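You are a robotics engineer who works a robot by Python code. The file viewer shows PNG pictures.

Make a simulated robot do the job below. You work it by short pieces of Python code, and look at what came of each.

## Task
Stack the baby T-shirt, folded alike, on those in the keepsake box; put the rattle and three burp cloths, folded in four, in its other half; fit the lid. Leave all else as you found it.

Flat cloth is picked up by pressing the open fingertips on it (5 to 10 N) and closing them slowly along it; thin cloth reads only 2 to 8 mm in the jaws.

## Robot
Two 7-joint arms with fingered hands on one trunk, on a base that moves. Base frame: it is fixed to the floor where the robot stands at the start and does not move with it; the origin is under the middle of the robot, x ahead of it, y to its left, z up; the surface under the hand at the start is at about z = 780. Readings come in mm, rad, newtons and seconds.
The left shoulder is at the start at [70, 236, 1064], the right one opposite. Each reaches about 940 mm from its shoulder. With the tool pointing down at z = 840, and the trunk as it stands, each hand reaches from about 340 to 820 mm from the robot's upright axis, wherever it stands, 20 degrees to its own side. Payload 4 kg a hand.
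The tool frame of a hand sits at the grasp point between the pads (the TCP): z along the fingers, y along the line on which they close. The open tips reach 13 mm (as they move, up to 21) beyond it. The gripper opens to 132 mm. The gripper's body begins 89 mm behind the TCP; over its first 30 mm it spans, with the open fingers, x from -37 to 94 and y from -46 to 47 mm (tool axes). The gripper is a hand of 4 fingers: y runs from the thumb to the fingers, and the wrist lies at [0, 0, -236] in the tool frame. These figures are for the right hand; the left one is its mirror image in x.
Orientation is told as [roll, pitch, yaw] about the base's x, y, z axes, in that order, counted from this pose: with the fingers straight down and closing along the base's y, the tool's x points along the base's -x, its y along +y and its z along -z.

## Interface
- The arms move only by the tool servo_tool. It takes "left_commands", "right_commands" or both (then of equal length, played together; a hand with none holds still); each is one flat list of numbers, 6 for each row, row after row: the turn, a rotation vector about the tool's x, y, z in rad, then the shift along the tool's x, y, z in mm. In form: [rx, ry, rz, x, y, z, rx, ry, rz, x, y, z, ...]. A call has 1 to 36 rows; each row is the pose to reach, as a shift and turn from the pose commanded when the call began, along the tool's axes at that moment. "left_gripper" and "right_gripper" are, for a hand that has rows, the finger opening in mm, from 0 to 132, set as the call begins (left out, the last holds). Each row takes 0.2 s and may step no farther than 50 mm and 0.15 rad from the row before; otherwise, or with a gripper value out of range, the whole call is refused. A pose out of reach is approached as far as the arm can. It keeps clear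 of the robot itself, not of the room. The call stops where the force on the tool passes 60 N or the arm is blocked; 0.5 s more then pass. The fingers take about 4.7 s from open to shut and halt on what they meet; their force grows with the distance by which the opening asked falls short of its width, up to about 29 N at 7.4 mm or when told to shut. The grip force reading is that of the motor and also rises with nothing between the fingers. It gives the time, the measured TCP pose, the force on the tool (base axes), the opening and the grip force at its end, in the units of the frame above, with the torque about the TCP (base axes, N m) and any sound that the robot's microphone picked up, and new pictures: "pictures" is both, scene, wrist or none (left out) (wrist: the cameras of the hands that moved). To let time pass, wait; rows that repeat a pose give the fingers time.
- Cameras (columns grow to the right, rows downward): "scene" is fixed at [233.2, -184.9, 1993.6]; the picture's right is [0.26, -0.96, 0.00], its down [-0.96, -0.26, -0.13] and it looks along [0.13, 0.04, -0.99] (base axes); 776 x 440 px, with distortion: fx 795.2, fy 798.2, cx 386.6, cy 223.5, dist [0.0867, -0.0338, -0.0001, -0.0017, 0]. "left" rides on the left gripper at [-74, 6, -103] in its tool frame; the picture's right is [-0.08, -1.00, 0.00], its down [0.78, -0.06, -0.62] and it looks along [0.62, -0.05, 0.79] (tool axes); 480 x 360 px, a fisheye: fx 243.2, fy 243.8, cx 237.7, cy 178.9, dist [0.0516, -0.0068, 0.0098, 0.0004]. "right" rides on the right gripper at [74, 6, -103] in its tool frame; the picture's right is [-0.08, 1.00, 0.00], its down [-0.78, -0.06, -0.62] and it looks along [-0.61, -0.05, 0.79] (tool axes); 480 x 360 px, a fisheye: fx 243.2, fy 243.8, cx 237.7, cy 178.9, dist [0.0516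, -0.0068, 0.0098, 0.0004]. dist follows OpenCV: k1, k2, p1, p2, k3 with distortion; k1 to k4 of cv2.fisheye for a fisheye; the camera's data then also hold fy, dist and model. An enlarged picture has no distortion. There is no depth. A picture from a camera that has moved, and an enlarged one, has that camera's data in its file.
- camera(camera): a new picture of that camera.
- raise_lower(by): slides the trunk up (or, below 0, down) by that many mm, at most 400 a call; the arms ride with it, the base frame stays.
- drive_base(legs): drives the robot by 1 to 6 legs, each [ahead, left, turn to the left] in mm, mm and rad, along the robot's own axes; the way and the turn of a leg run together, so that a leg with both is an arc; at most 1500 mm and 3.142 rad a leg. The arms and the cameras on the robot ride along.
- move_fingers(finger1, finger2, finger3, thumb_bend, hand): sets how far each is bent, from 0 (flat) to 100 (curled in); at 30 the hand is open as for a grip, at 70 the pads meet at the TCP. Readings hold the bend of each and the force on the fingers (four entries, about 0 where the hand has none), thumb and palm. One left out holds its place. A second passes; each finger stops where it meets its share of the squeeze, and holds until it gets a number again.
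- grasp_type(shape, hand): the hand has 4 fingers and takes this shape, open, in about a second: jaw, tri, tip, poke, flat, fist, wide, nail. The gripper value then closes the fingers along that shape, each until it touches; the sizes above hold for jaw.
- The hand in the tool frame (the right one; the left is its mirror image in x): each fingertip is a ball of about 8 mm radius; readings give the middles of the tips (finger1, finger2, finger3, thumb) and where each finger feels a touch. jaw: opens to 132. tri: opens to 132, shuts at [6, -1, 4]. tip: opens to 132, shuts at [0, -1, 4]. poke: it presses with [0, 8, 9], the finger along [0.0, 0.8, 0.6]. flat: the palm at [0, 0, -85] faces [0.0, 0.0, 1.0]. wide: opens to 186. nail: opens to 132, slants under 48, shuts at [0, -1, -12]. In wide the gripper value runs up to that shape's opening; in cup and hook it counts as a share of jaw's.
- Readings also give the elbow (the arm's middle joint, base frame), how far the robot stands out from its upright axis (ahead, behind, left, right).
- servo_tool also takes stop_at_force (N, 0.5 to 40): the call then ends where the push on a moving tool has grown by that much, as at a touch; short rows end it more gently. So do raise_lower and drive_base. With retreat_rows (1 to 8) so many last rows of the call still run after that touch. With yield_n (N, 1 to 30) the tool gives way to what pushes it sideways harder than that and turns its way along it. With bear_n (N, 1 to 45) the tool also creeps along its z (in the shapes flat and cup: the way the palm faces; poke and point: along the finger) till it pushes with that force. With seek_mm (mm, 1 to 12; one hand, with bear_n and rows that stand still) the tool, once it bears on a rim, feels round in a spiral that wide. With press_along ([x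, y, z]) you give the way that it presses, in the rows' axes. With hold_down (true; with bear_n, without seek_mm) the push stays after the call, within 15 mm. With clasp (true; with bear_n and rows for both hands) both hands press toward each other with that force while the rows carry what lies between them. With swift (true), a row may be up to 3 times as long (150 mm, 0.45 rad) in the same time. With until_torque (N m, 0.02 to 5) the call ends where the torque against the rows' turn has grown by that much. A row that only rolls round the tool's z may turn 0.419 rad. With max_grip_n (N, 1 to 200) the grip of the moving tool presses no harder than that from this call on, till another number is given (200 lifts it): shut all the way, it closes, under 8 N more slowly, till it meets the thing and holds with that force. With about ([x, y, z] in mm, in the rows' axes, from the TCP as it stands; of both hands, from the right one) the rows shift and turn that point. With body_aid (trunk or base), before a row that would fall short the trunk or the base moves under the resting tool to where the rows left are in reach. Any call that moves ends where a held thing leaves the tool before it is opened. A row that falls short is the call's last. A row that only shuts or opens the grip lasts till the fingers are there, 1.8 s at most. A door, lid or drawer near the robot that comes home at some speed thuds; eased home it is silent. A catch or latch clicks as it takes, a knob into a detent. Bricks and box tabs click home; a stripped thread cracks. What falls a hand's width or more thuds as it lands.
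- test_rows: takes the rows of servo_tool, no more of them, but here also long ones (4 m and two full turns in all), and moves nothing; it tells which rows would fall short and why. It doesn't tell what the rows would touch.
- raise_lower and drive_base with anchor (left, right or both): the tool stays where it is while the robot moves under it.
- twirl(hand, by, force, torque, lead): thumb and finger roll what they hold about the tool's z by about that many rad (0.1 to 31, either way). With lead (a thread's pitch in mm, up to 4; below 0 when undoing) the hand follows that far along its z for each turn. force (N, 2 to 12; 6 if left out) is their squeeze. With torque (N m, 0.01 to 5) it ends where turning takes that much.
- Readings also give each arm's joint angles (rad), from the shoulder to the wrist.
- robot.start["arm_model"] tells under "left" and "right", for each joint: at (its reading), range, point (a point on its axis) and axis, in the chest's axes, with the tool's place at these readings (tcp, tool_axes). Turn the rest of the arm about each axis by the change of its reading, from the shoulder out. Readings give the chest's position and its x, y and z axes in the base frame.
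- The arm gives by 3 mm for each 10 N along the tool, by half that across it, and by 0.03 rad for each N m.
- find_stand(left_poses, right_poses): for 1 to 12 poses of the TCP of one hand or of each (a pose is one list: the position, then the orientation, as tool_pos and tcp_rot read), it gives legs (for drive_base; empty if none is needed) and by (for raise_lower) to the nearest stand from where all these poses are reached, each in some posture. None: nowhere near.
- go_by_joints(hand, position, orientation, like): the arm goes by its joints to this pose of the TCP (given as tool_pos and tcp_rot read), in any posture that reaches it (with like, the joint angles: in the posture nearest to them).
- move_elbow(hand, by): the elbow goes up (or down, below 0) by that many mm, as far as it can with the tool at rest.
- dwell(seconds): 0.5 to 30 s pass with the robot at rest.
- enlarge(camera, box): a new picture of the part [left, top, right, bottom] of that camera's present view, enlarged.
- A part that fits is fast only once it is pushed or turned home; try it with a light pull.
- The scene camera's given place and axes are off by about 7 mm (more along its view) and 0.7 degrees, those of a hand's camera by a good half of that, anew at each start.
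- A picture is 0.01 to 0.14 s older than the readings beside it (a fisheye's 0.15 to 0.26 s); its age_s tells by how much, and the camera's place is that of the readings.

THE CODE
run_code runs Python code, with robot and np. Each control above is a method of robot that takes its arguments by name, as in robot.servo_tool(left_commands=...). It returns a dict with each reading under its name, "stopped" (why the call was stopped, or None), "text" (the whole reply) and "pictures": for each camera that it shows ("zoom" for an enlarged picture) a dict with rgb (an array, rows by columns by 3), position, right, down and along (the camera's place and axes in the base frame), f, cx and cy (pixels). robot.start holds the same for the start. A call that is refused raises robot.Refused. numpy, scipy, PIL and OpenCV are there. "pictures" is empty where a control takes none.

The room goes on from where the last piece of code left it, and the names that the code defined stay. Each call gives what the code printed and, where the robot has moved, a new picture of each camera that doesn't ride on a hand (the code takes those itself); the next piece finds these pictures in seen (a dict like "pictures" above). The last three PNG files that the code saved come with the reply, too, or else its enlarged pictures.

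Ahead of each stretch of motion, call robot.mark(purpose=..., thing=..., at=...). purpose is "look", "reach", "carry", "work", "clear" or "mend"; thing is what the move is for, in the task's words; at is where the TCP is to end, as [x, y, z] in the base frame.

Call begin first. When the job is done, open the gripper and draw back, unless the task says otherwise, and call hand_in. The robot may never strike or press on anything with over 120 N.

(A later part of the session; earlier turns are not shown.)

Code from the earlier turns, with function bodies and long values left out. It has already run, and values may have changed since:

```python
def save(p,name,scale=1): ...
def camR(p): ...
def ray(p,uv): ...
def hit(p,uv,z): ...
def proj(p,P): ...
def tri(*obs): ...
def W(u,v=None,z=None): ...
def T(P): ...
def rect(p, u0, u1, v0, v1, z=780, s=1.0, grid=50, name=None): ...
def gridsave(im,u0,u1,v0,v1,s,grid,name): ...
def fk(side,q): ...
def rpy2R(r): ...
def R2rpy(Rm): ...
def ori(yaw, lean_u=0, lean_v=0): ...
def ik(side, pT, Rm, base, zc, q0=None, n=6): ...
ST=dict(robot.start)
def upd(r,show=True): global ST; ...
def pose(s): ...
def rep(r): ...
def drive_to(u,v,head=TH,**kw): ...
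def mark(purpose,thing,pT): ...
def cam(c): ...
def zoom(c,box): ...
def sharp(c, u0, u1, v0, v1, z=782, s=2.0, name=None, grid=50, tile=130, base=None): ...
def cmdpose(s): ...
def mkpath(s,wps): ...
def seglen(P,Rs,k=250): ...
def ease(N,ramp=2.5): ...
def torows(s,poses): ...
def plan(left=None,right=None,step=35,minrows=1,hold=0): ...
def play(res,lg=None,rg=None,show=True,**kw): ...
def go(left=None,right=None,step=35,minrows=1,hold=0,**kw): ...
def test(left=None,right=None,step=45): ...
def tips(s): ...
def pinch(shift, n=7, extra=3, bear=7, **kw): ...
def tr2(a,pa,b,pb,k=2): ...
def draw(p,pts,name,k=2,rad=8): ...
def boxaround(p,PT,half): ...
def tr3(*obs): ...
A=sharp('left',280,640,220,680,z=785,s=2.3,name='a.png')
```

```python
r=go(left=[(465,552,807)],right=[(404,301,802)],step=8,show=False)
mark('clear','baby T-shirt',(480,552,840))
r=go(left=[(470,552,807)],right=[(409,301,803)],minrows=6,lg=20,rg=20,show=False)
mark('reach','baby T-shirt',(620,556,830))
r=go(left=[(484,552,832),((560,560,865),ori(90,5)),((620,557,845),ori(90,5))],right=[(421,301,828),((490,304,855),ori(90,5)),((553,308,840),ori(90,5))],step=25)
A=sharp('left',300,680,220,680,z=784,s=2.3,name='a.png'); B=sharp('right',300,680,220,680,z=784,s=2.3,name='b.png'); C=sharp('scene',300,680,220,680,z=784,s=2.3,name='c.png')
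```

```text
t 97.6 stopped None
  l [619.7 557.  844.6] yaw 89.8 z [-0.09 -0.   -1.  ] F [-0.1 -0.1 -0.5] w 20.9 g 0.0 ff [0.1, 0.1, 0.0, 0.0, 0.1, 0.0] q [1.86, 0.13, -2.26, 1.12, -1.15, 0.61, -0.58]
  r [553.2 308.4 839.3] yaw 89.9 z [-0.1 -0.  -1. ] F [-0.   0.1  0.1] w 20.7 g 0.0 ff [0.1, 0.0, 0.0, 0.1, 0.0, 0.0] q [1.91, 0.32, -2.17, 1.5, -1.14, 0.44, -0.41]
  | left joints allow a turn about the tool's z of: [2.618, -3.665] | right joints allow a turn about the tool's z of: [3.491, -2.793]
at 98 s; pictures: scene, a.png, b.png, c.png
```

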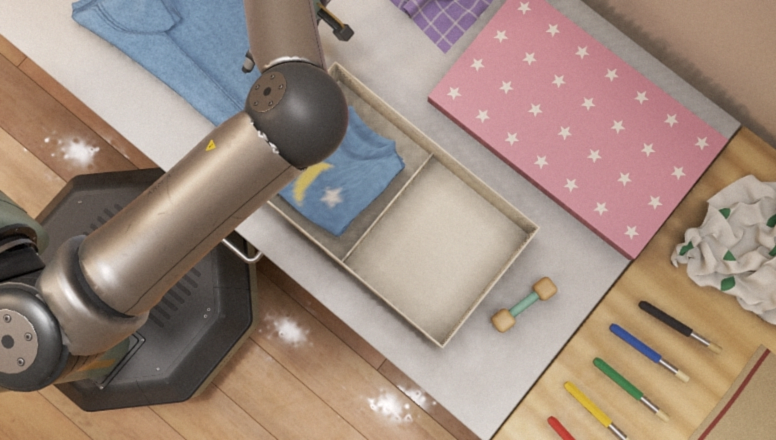

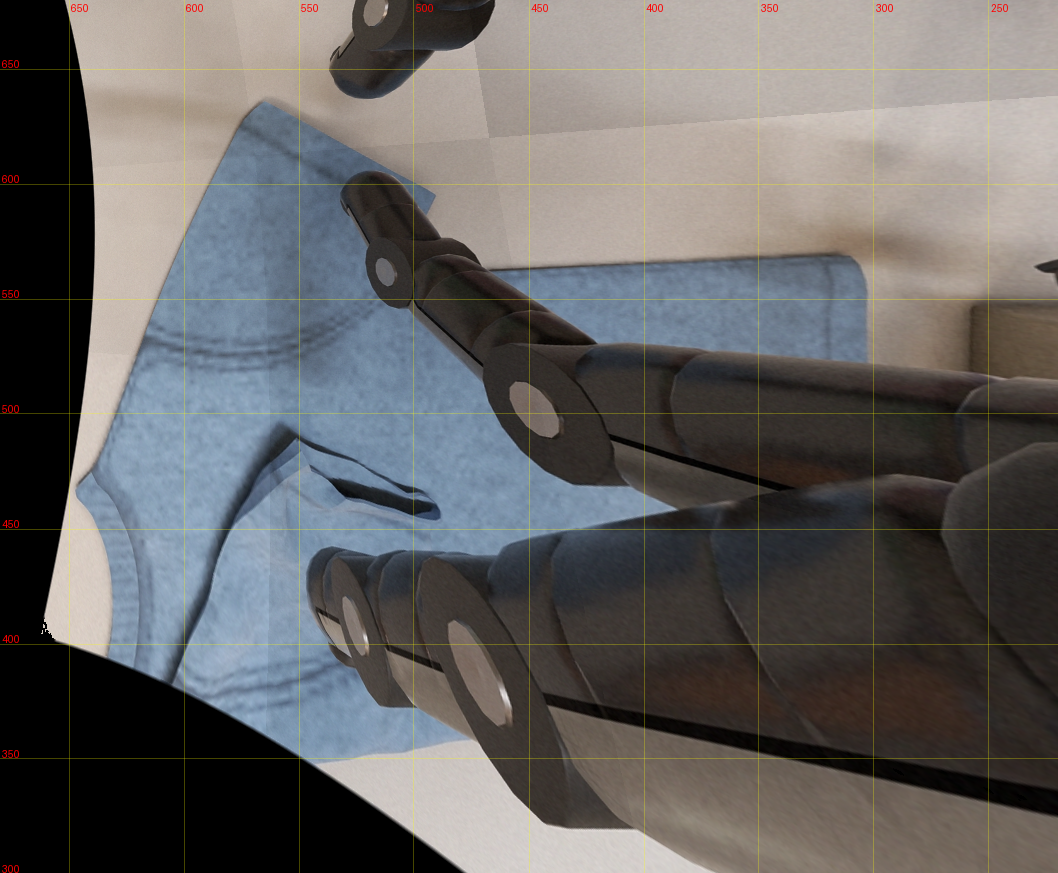

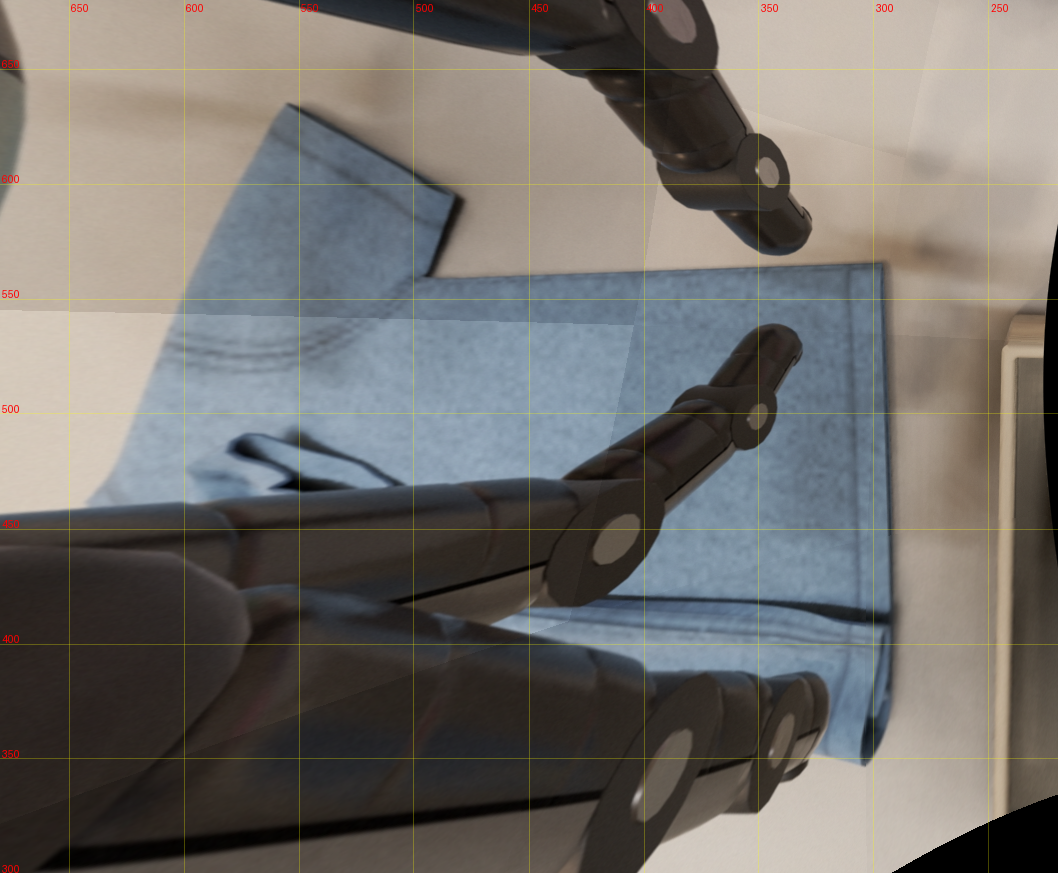

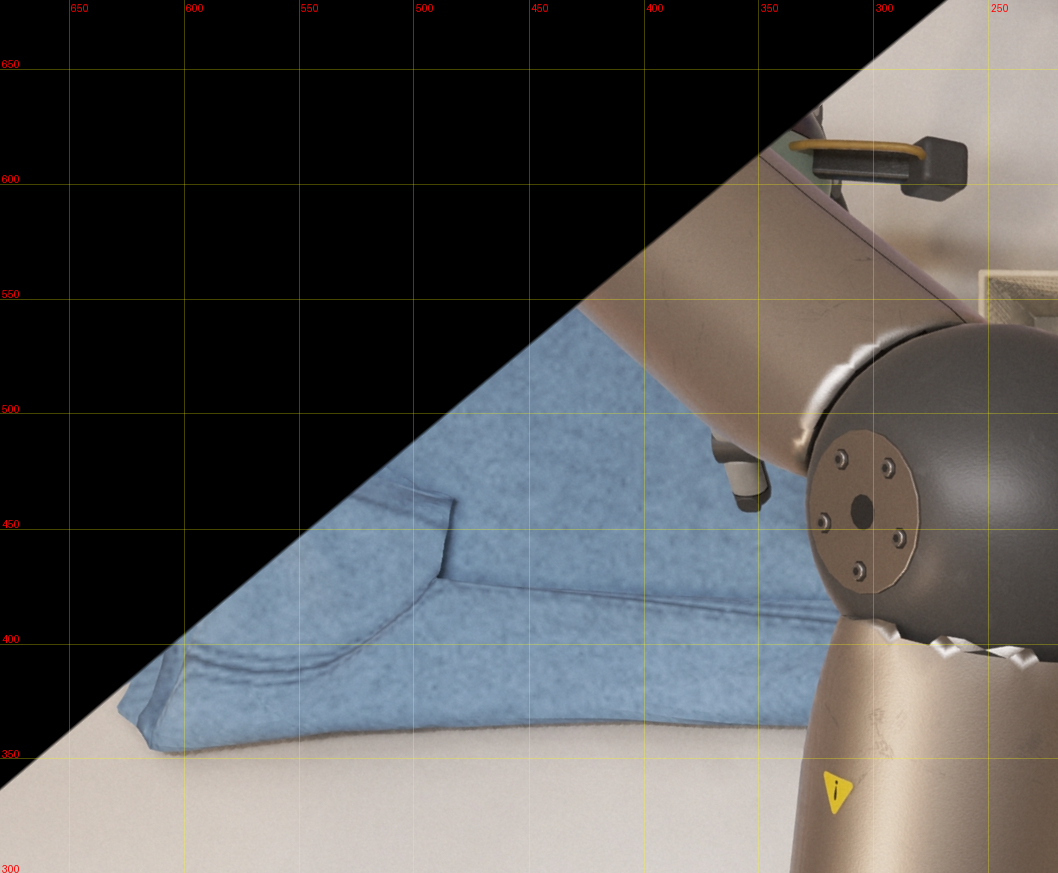

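```python
def bear(sides,n=6,rows=5,tries=3):
    for _ in range(tries):
        r=upd(robot.servo_tool(**{s+'_commands':[0]*6*rows for s in sides},bear_n=n),False)
        if all(r[s+'_contact_force'][2]>0.55*n for s in sides): break
        rows=3
    rep(r); return r
r=go(left=[(626,557,797)],right=[(557,309,797)],step=16,show=False)
r=bear(['left','right'],6)
print(tips('left'),tips('right'))
mark('work','baby T-shirt',(616,557,795))
r=pinch({'left':(-10,0),'right':(-10,0)},n=4,extra=2,bear=6)
print(tips('left'),tips('right'))
save(zoom('left',[170,80,310,220]),'a.png',1.5); save(zoom('right',[170,80,310,220]),'b.png',1.5)
```

```text
t 100.9 stopped None
  l [626.3 556.5 792.2] yaw 89.9 z [-0.08 -0.   -1.  ] F [ 1.  -0.1  6.2] w 21.3 g 0.0 ff [0.1, 0.0, 0.0, 0.1, 6.2, 0.0] q [1.76, 0.1, -2.28, 1.04, -1.09, 0.57, -0.59]
  r [558.4 308.7 795.2] yaw 89.8 z [-0.09  0.   -1.  ] F [ 0.5 -0.4  6.8] w 20.5 g 0.0 ff [0.0, 0.0, 0.1, 0.0, 6.2, 0.0] q [1.82, 0.29, -2.19, 1.44, -1.09, 0.38, -0.42]
  | left joints allow a turn about the tool's z of: [2.618, -3.84] | right joints allow a turn about the tool's z of: [3.491, -2.793]
[[525.18 579.92 812.57]
 [607.65 556.87 789.05]
 [524.83 533.82 813.17]
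 [644.44 556.79 787.46]] [[456.35 285.51 815.84]
 [540.61 308.77 791.33]
 [457.63 331.91 816.24]
 [576.32 308.36 789.92]]
t 102.6 stopped None
  l [615.6 556.5 793.3] yaw 89.9 z [-0.09 -0.   -1.  ] F [0.9 0.4 8.7] w 0.0 g 6.1 ff [0.1, 0.0, 0.0, 0.0, 0.0, 0.0] q [1.77, 0.13, -2.26, 1.1, -1.09, 0.54, -0.57]
  r [547.1 309.  794.9] yaw 89.8 z [-0.09  0.   -1.  ] F [-0.3  0.4  5.1] w 0.0 g 13.7 ff [0.0, 0.0, 0.0, 0.1, 0.0, 0.1] q [1.83, 0.31, -2.18, 1.49, -1.09, 0.36, -0.4]
  | left joints allow a turn about the tool's z of: [2.618, -3.84] | right joints allow a turn about the tool's z of: [3.491, -2.793]
[[514.58 579.89 814.15]
 [609.52 556.57 787.31]
 [514.23 533.79 814.8 ]
 [623.04 556.24 786.91]] [[449.95 286.14 812.3 ]
 [545.18 307.96 789.96]
 [449.53 331.14 812.85]
 [554.87 308.43 791.58]]
at 103 s; pictures: scene, a.png, b.png
```

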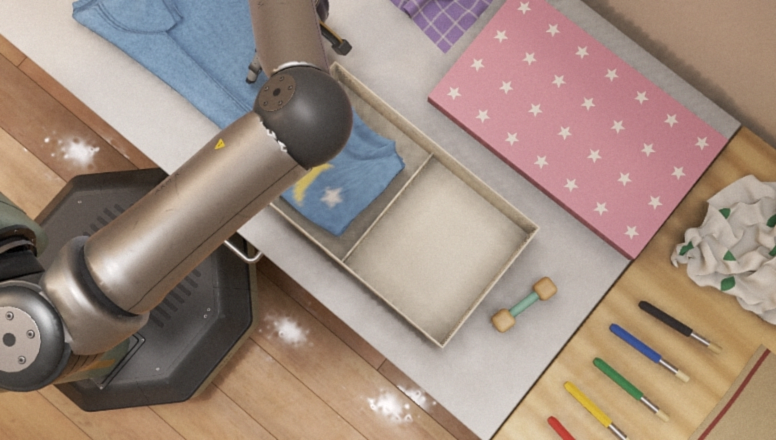

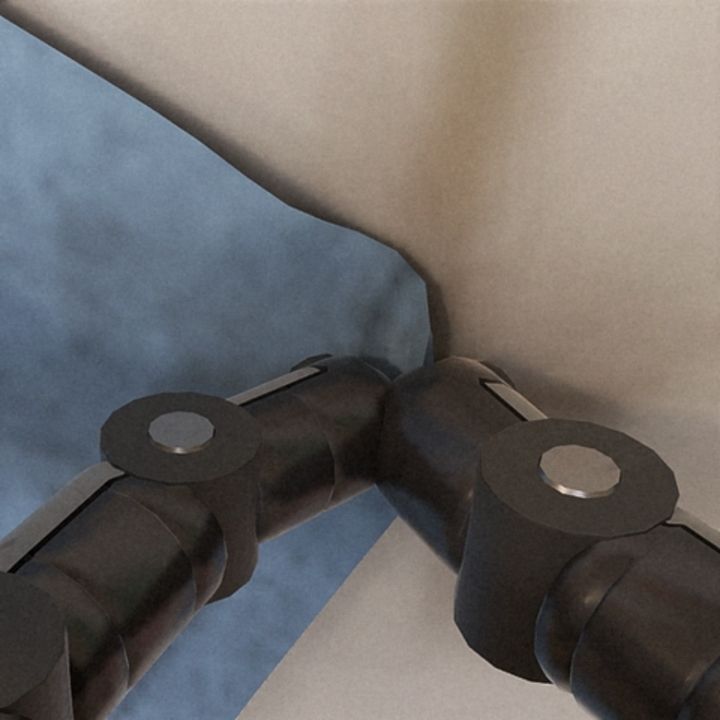

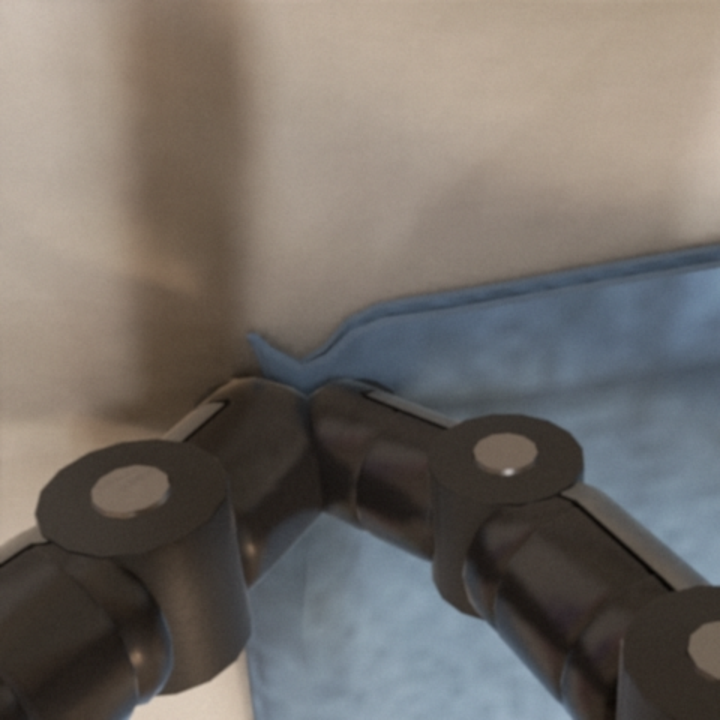

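```python
mark('work','baby T-shirt',(400,560,815))
r=go(left=[(615,557,803),(603,557,828)],right=[(547,309,802),(541,309,814)],step=8,minrows=6)
print(tips('left'),tips('right'))
save(zoom('left',[140,60,340,260]),'a.png',1.5); save(zoom('right',[140,60,340,260]),'b.png',1.5)
```

```text
t 104.6 stopped None
  l [603.  558.1 826.7] yaw 89.9 z [-0.09 -0.   -1.  ] F [-0.2  0.  -0.8] w 0.0 g 3.2 ff [0.0, 0.0, 0.0, 0.0, 0.1, 0.0] q [1.82, 0.2, -2.16, 1.2, -1.19, 0.49, -0.57]
  r [541.1 309.1 814. ] yaw 89.9 z [-0.09 -0.   -1.  ] F [-0.3 -0.3  0. ] w 0.0 g 10.8 ff [0.0, 0.0, 0.1, 0.0, 0.0, 0.0] q [1.86, 0.33, -2.16, 1.54, -1.12, 0.37, -0.38]
  | left joints allow a turn about the tool's z of: [2.618, -3.665] | right joints allow a turn about the tool's z of: [3.491, -2.793]
[[504.92 581.39 844.8 ]
 [595.36 558.51 819.77]
 [506.27 535.78 843.15]
 [610.1  558.49 821.73]] [[463.49 285.88 816.44]
 [535.5  309.13 808.41]
 [463.25 331.89 818.19]
 [548.84 309.01 809.26]]
at 105 s; pictures: scene, a.png, b.png
```

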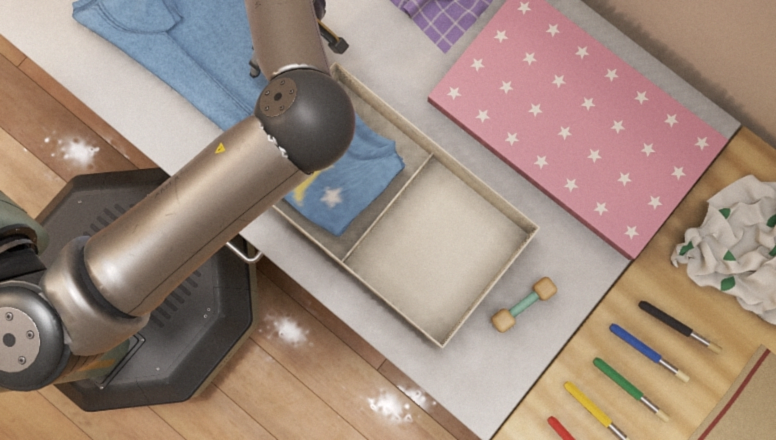

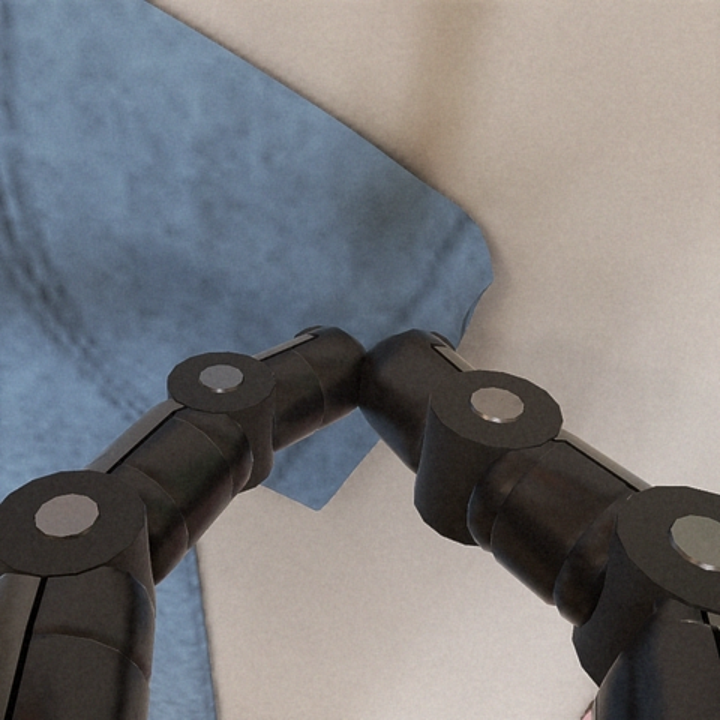

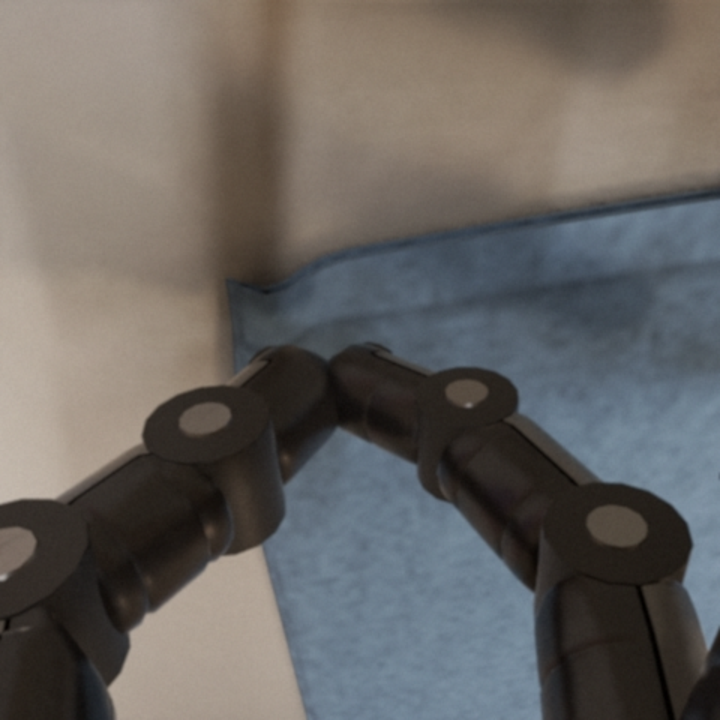

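```python
A=sharp('left',540,660,470,630,z=783,s=5,name='a.png',grid=20); B=sharp('right',480,600,260,420,z=783,s=5,name='b.png',grid=20)
```

```text
at 106 s; pictures: a.png, b.png
```

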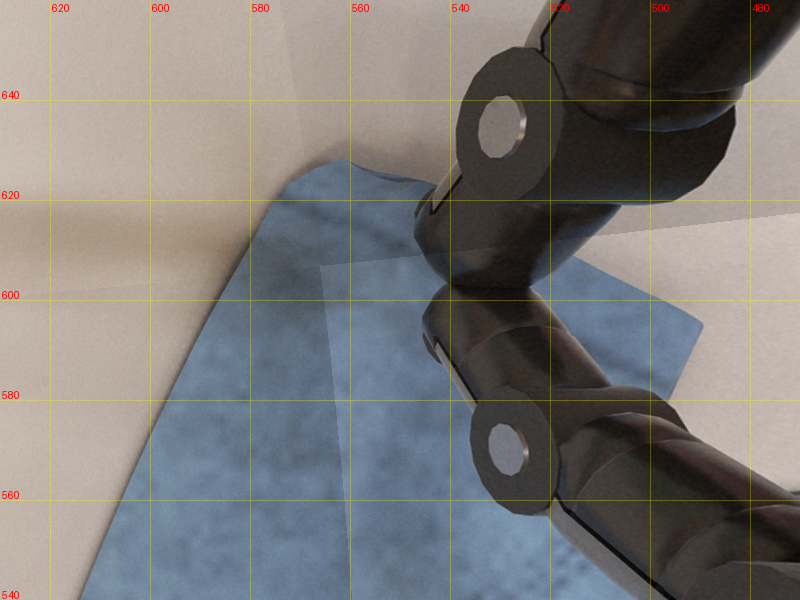

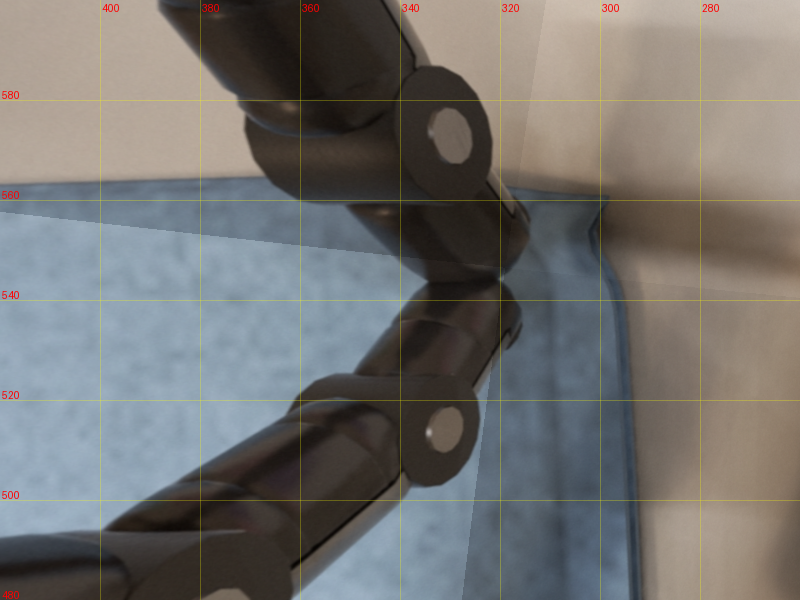

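```python
def oc(yaw,tilt=2.0):
    a=np.radians(yaw); return ori(yaw,tilt*np.sin(a),-tilt*np.cos(a))
def ydir(yaw): a=np.radians(yaw); return np.array([-np.sin(a),np.cos(a)])
mark('mend','baby T-shirt',(600,555,794))
r=go(left=[((600,555,818),oc(105)),(600,555,795)],right=[((539.5,318.5,815),oc(50)),(539.5,318.5,797)],step=22,lg=25,rg=25,show=False)
r=bear(['left','right'],7)
print(tips('left'),tips('right'))
mark('work','baby T-shirt',(588,551,794))
r=pinch({'left':12*ydir(105),'right':12*ydir(50)},n=5,extra=3,bear=7)
print(tips('left'),tips('right'))
save(zoom('left',[160,70,320,230]),'a.png',1.5); save(zoom('right',[160,70,320,230]),'b.png',1.5)
```

```text
t 110.4 stopped None
  l [600.1 554.3 792.1] yaw 105.0 z [-0.03 -0.01 -1.  ] F [0.3 0.  7.6] w 25.1 g 0.1 ff [0.0, 0.0, 0.1, 0.1, 0.0, 0.1] q [1.74, 0.25, -2.09, 1.26, -1.16, 0.32, -0.27]
  r [539.5 318.5 795.3] yaw 50.2 z [-0.02  0.02 -1.  ] F [-0.1 -0.6  7.1] w 24.6 g 0.1 ff [0.1, 0.1, 0.0, 0.1, 0.0, 0.1] q [1.76, 0.39, -2.05, 1.58, -1.16, 0.2, 0.31]
  | left joints allow a turn about the tool's z of: [2.967, -3.316] | right joints allow a turn about the tool's z of: [2.793, -3.491]
[[496.35 549.6  806.  ]
 [580.67 549.5  787.56]
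 [508.15 505.65 806.39]
 [620.82 559.76 788.2 ]] [[445.88 366.67 810.45]
 [524.78 331.02 790.7 ]
 [475.4  401.95 810.14]
 [556.13 304.37 791.62]]
t 112.5 stopped None
  l [588.2 551.2 793. ] yaw 105.0 z [-0.03 -0.01 -1.  ] F [ 0.7 -0.4  5. ] w 0.0 g 14.2 ff [0.1, 0.0, 0.0, 0.0, 0.1, 0.1] q [1.74, 0.26, -2.08, 1.32, -1.16, 0.3, -0.24]
  r [530.7 326.2 794.6] yaw 50.3 z [-0.02  0.02 -1.  ] F [ 0.1 -0.3  4.2] w 0.0 g 13.9 ff [0.0, 0.0, 0.1, 0.0, 0.0, 0.0] q [1.76, 0.39, -2.04, 1.61, -1.16, 0.19, 0.35]
  | left joints allow a turn about the tool's z of: [2.967, -3.316] | right joints allow a turn about the tool's z of: [2.793, -3.491]
[[490.13 548.5  801.41]
 [581.97 549.3  787.7 ]
 [502.71 504.36 801.88]
 [598.4  554.23 788.67]] [[443.81 368.93 802.57]
 [528.83 327.35 791.17]
 [472.4  405.1  802.4 ]
 [536.56 320.8  791.84]]
at 113 s; pictures: scene, a.png, b.png
```

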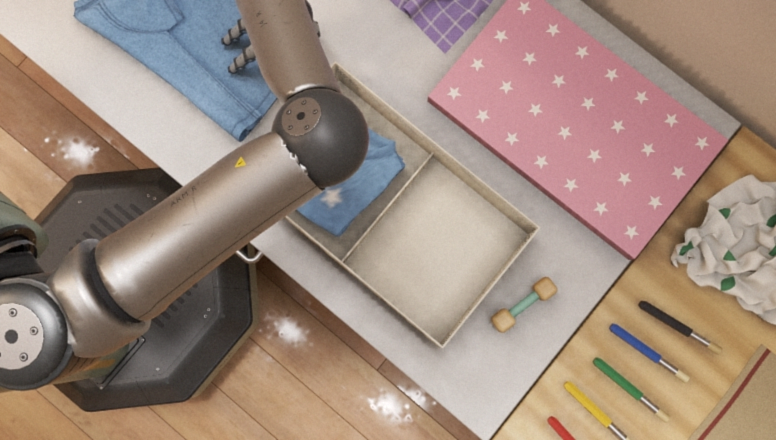

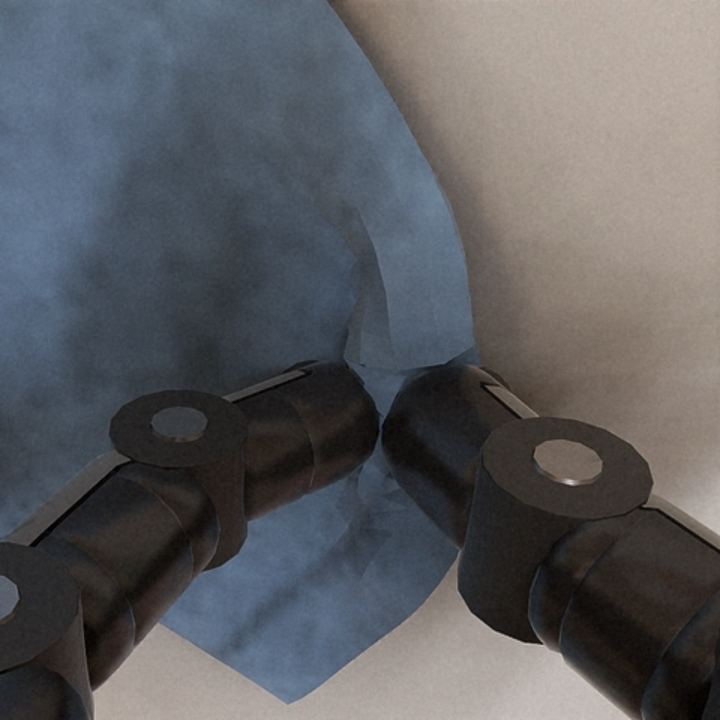

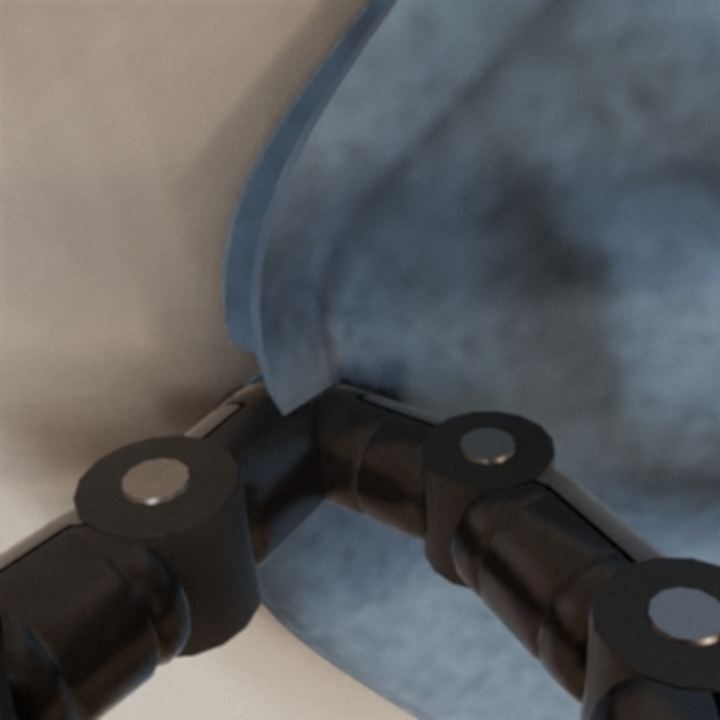

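```python
def gap(s):
    t=np.array(ST[s+'_fingertips']); return round(float(np.linalg.norm(t[1]-t[3])),1)
r=go(left=[(587,551,802),(578,551,822)],right=[(531,326,803),(528,326,816)],step=8,minrows=5)
print(gap('left'),gap('right'))
save(zoom('left',[140,60,340,260]),'a.png',1.5); save(zoom('right',[140,60,340,260]),'b.png',1.5); B=sharp('right',470,600,260,420,z=783,s=5,name='c.png',grid=20)
```

```text
t 114.4 stopped None
  l [578.2 550.5 819.8] yaw 105.0 z [-0.03 -0.01 -1.  ] F [-0.1  0.5 -0.4] w 0.0 g 13.5 ff [0.0, 0.0, 0.0, 0.1, 0.0, 0.1] q [1.79, 0.3, -2.05, 1.4, -1.21, 0.3, -0.21]
  r [527.3 325.8 815.7] yaw 50.3 z [-0.03  0.02 -1.  ] F [-0.1 -0.   0. ] w 0.0 g 3.2 ff [0.0, 0.0, 0.1, 0.0, 0.0, 0.1] q [1.8, 0.4, -2.01, 1.65, -1.19, 0.21, 0.36]
  | left joints allow a turn about the tool's z of: [2.967, -3.316] | right joints allow a turn about the tool's z of: [2.618, -3.491]
17.2 12.6
at 114 s; pictures: scene, a.png, b.png, c.png
```

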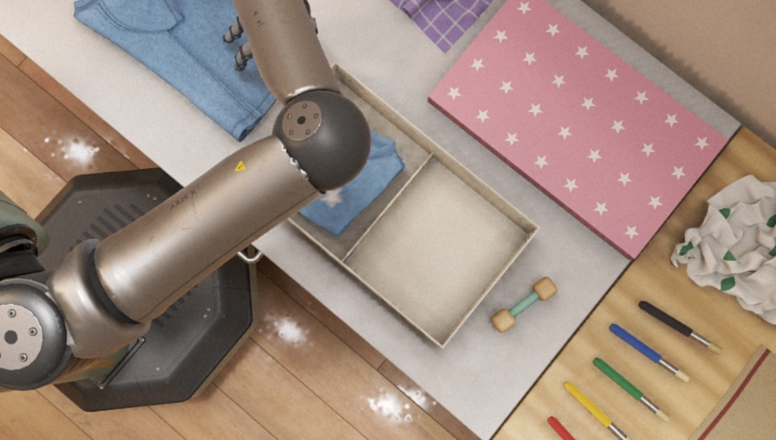

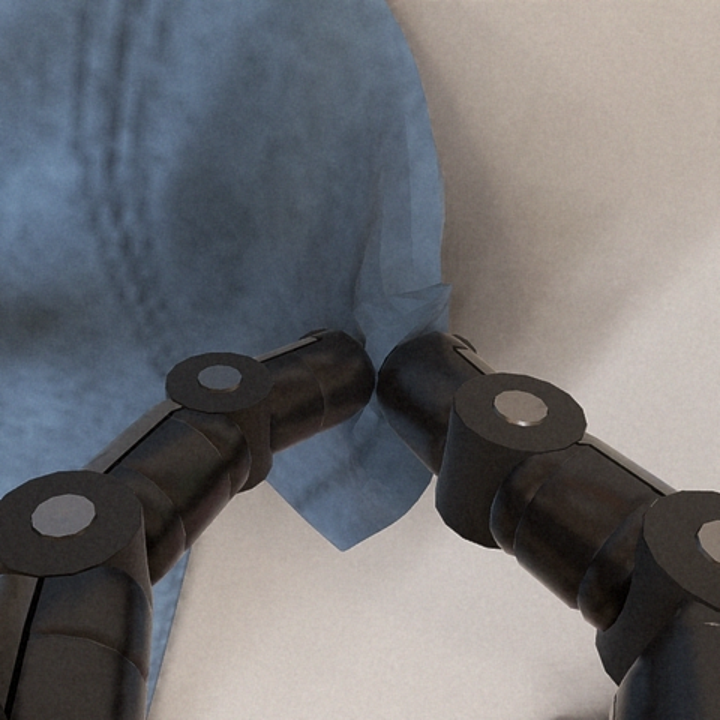

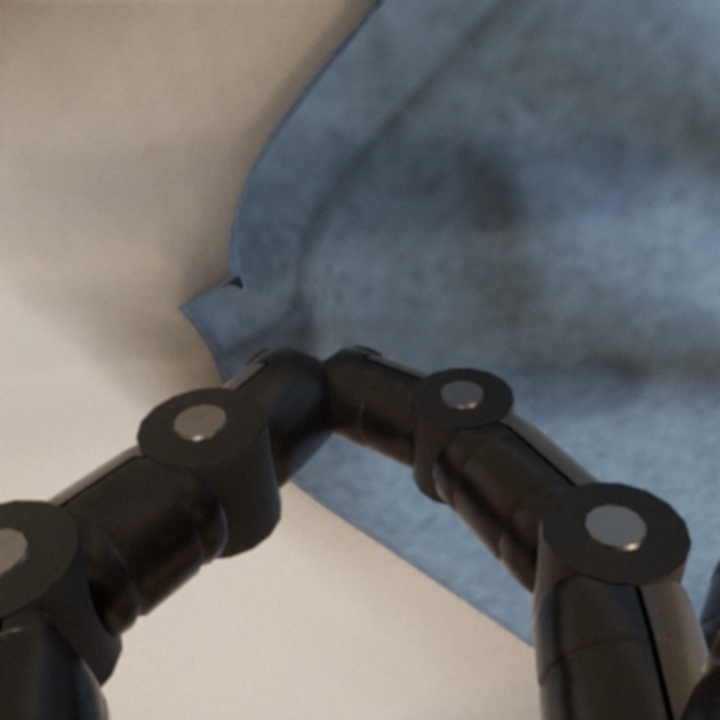

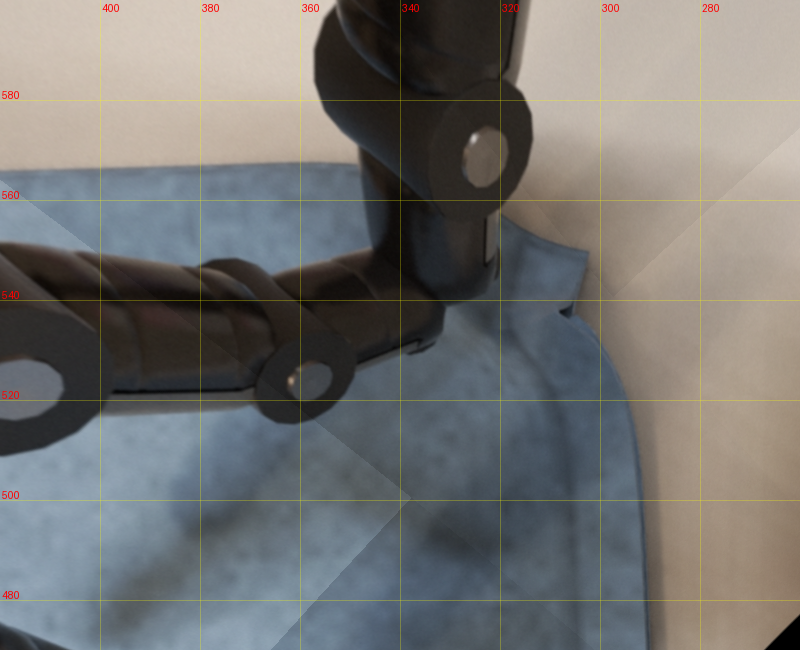

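```python
mark('mend','baby T-shirt',(530,322,795))
r=go(right=[(530,322,812),(529.5,322.5,797)],minrows=8,rg=29,show=False)
r=bear(['right'],8)
print(tips('right'))
r=pinch({'right':10*ydir(50)},n=5,extra=3,bear=8)
print(tips('right'),gap('left'),gap('right'))
save(zoom('right',[160,70,320,230]),'b.png',1.5)
```

```text
t 117.7 stopped None
  l [577.7 550.6 819.6] yaw 105.0 z [-0.03 -0.01 -1.  ] F [-0.   0.3 -0.7] w 0.0 g 13.8 ff [0.0, 0.0, 0.0, 0.1, 0.0, 0.0] q [1.79, 0.3, -2.05, 1.39, -1.2, 0.31, -0.21]
  r [529.9 322.8 795.3] yaw 50.2 z [-0.02  0.02 -1.  ] F [-0.6 -1.5  9.2] w 29.0 g 0.1 ff [0.0, 0.0, 0.1, 0.1, 0.1, 0.1] q [1.76, 0.4, -2.03, 1.62, -1.17, 0.18, 0.34]
  | right joints allow a turn about the tool's z of: [2.793, -3.491]
[[435.68 371.19 809.9 ]
 [513.2  336.76 790.61]
 [466.91 405.03 810.53]
 [548.23 307.96 791.64]]
t 119.8 stopped None
  l [578.  550.6 819.4] yaw 105.0 z [-0.03 -0.01 -1.  ] F [ 0.1  0.3 -0.6] w 0.0 g 13.9 ff [0.0, 0.0, 0.0, 0.0, 0.0, 0.0] q [1.79, 0.3, -2.05, 1.4, -1.21, 0.31, -0.21]
  r [522.  329.7 794.9] yaw 50.3 z [-0.02  0.02 -1.  ] F [0.7 0.1 6.4] w 2.4 g 14.1 ff [0.1, 0.0, 0.0, 0.1, 0.1, 0.0] q [1.76, 0.39, -2.02, 1.65, -1.17, 0.17, 0.37]
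  | right joints allow a turn about the tool's z of: [2.618, -3.491]
[[434.77 373.29 803.89]
 [517.03 334.14 790.42]
 [463.21 407.39 803.88]
 [530.13 322.62 791.24]] 17.2 17.5
at 120 s; pictures: scene, b.png
```

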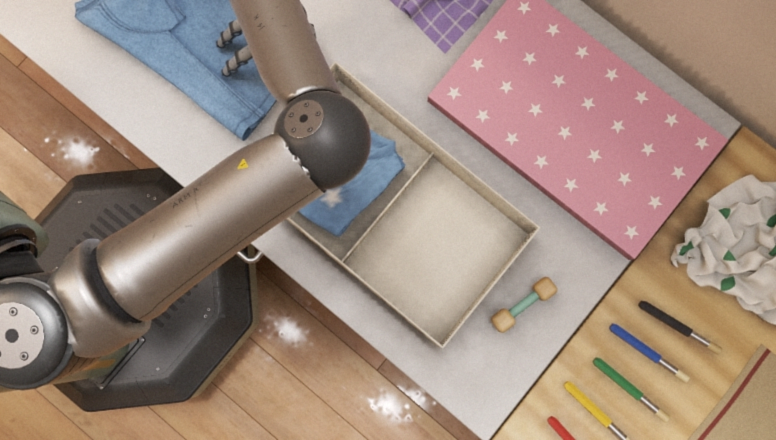

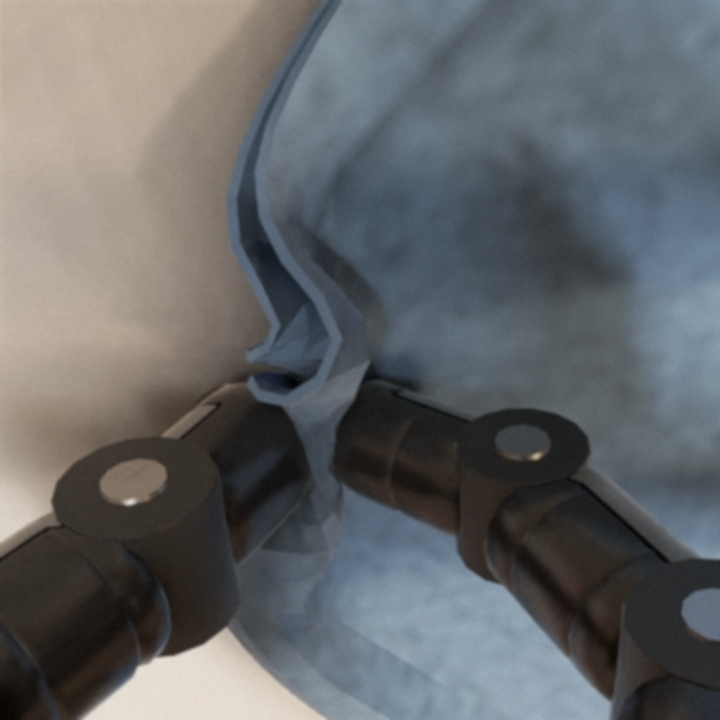

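```python
mark('work','baby T-shirt',(420,555,818))
r=go(left=[((545,552,849),oc(98)),((499,553,858),oc(90,1)),((452,554,843),oc(82,0)),((420,555,819),oc(76,0))],
     right=[((519,329,805),oc(62)),((507,328,812),oc(80,1)),((494,328,811),oc(98,0)),((486,328,807),oc(110,0))],step=16)
print(gap('left'),gap('right'))
A=sharp('left',300,620,240,680,z=786,s=2.4,name='a.png'); B=sharp('right',300,620,240,680,z=786,s=2.4,name='b.png'); C=sharp('scene',300,620,240,680,z=786,s=2.4,name='c.png')
```

```text
t 124.1 stopped None
  l [419.2 555.4 819. ] yaw 76.2 z [ 0. -0. -1.] F [ 0.2  0.2 -0.2] w 0.0 g 13.9 ff [0.0, 0.1, 0.0, 0.1, 0.0, 0.1] q [1.87, 0.49, -2.04, 2.09, -1.16, 0.07, -0.26]
  r [485.7 327.9 805.9] yaw 109.8 z [-0. -0. -1.] F [-0.1  0.1  0.5] w 2.4 g 13.8 ff [0.0, 0.1, 0.0, 0.0, 0.0, 0.0] q [1.88, 0.39, -2.13, 1.84, -1.08, 0.16, -0.51]
  | left joints allow a turn about the tool's z of: [2.793, -3.316] | right joints allow a turn about the tool's z of: [3.491, -2.618]
17.2 17.5
at 124 s; pictures: scene, a.png, b.png, c.png
```

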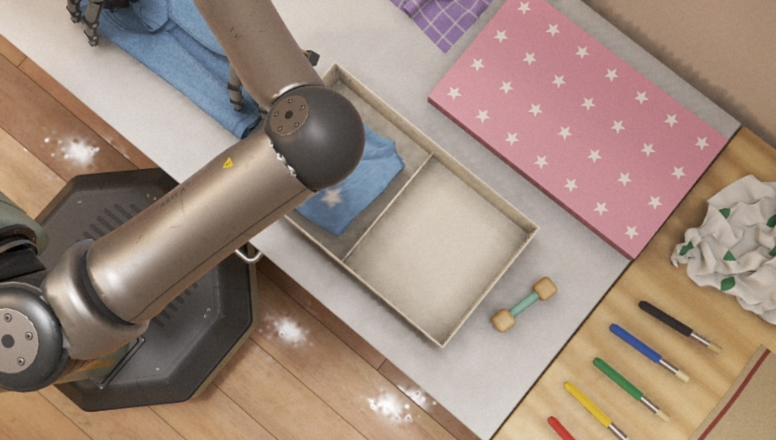

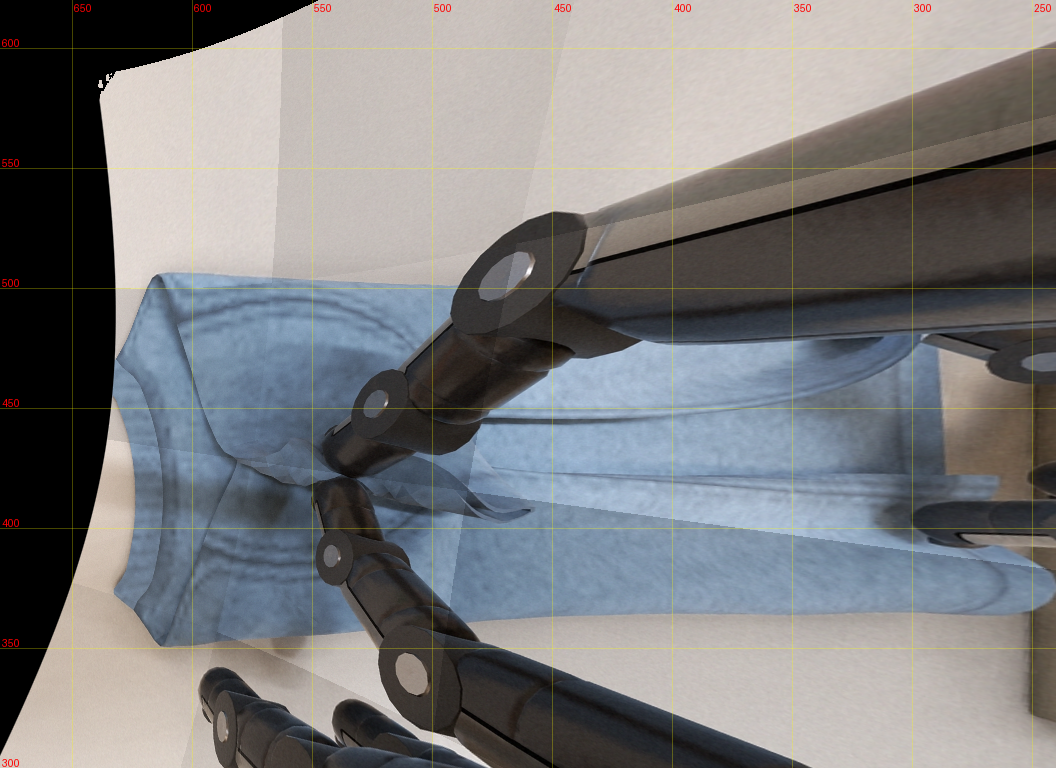

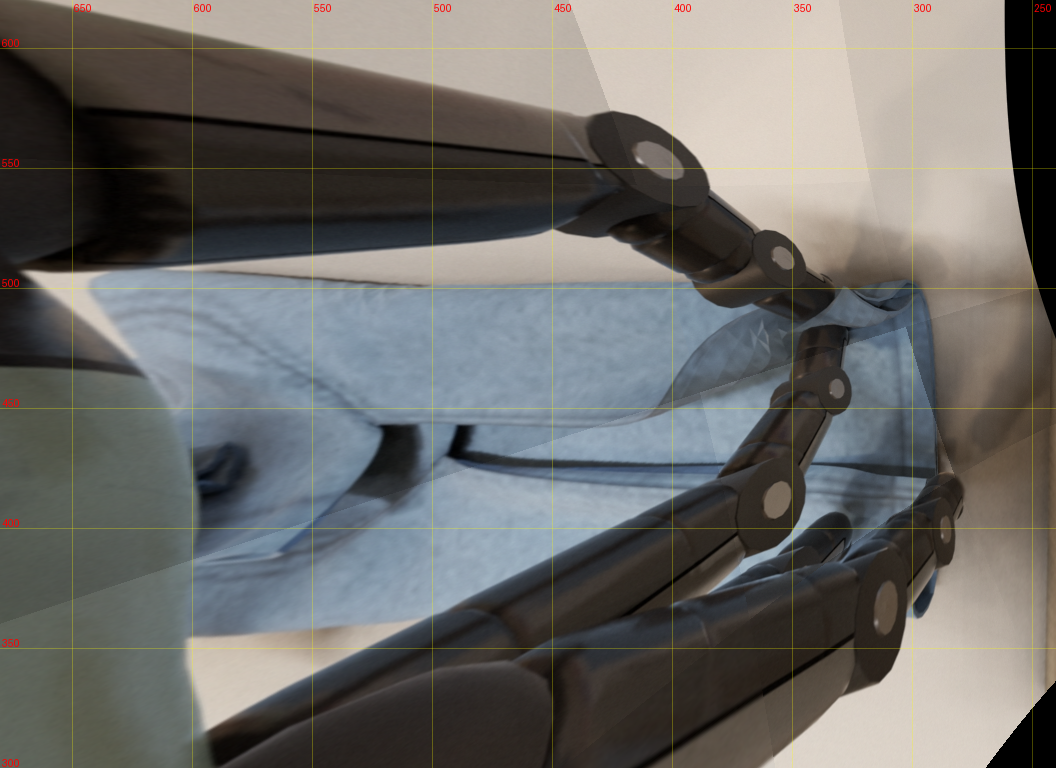

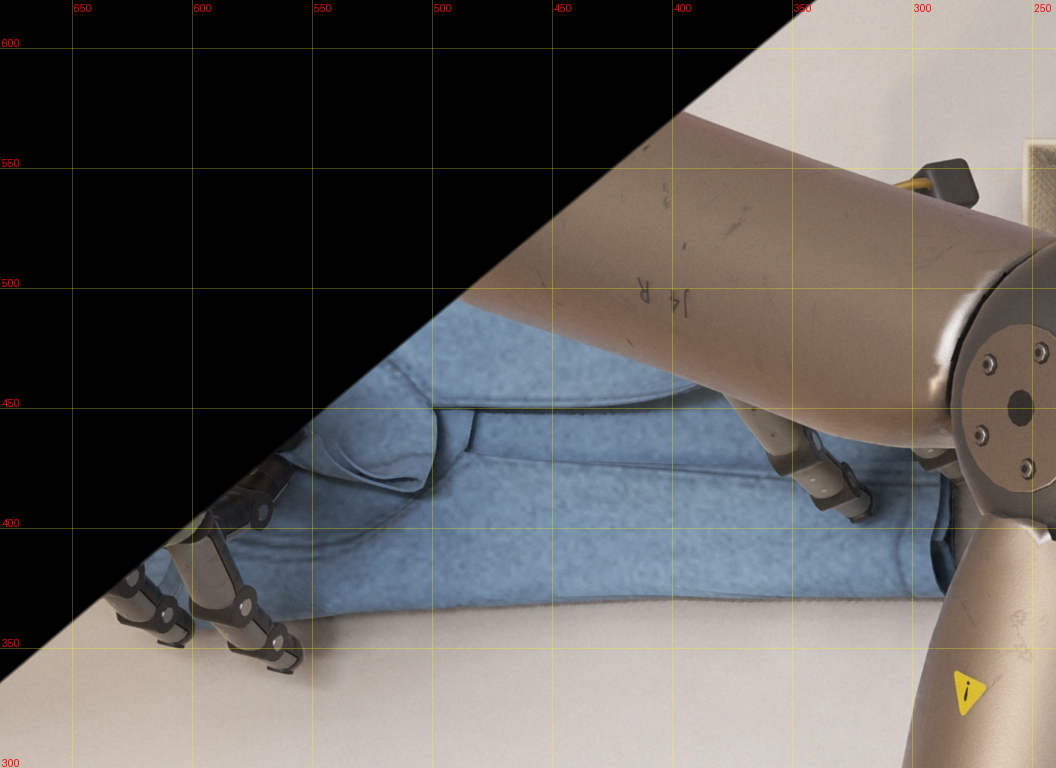

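```python
r=go(left=[(411,547,813)],step=8,show=False)
mark('clear','baby T-shirt',(385,550,850))
r=go(left=[(407,547,814)],right=[(483,327,807)],minrows=5,lg=14,rg=14,show=False)
r=go(left=[(380,550,817),((372,560,850),oc(80,0)),((410,600,900),oc(90,0))],right=[((452,310,810),oc(95,0)),((440,305,840),oc(90,0)),((420,300,900),oc(90,0))],step=14)
A=sharp('left',300,560,240,680,z=788,s=2.6,name='a.png'); B=sharp('right',300,560,240,680,z=788,s=2.6,name='b.png')
```

```text
t 130.4 stopped None
  l [410.8 600.3 900.6] yaw 89.7 z [-0.  0. -1.] F [-0.2  0.4 -0.4] w 16.1 g 0.1 ff [0.0, 0.1, 0.0, 0.0, 0.0, 0.1] q [2.09, 0.64, -2.02, 2.21, -1.23, 0.26, -0.06]
  r [419.8 300.1 900.3] yaw 90.2 z [ 0.  0. -1.] F [ 0.   0.2 -0.1] w 15.2 g 0.1 ff [0.0, 0.0, 0.0, 0.0, 0.0, 0.0] q [2.07, 0.58, -2.0, 2.17, -1.22, 0.26, -0.03]
  | left joints allow a turn about the tool's z of: [2.967, -2.967] | right joints allow a turn about the tool's z of: [2.967, -2.967]
at 130 s; pictures: scene, a.png, b.png
```

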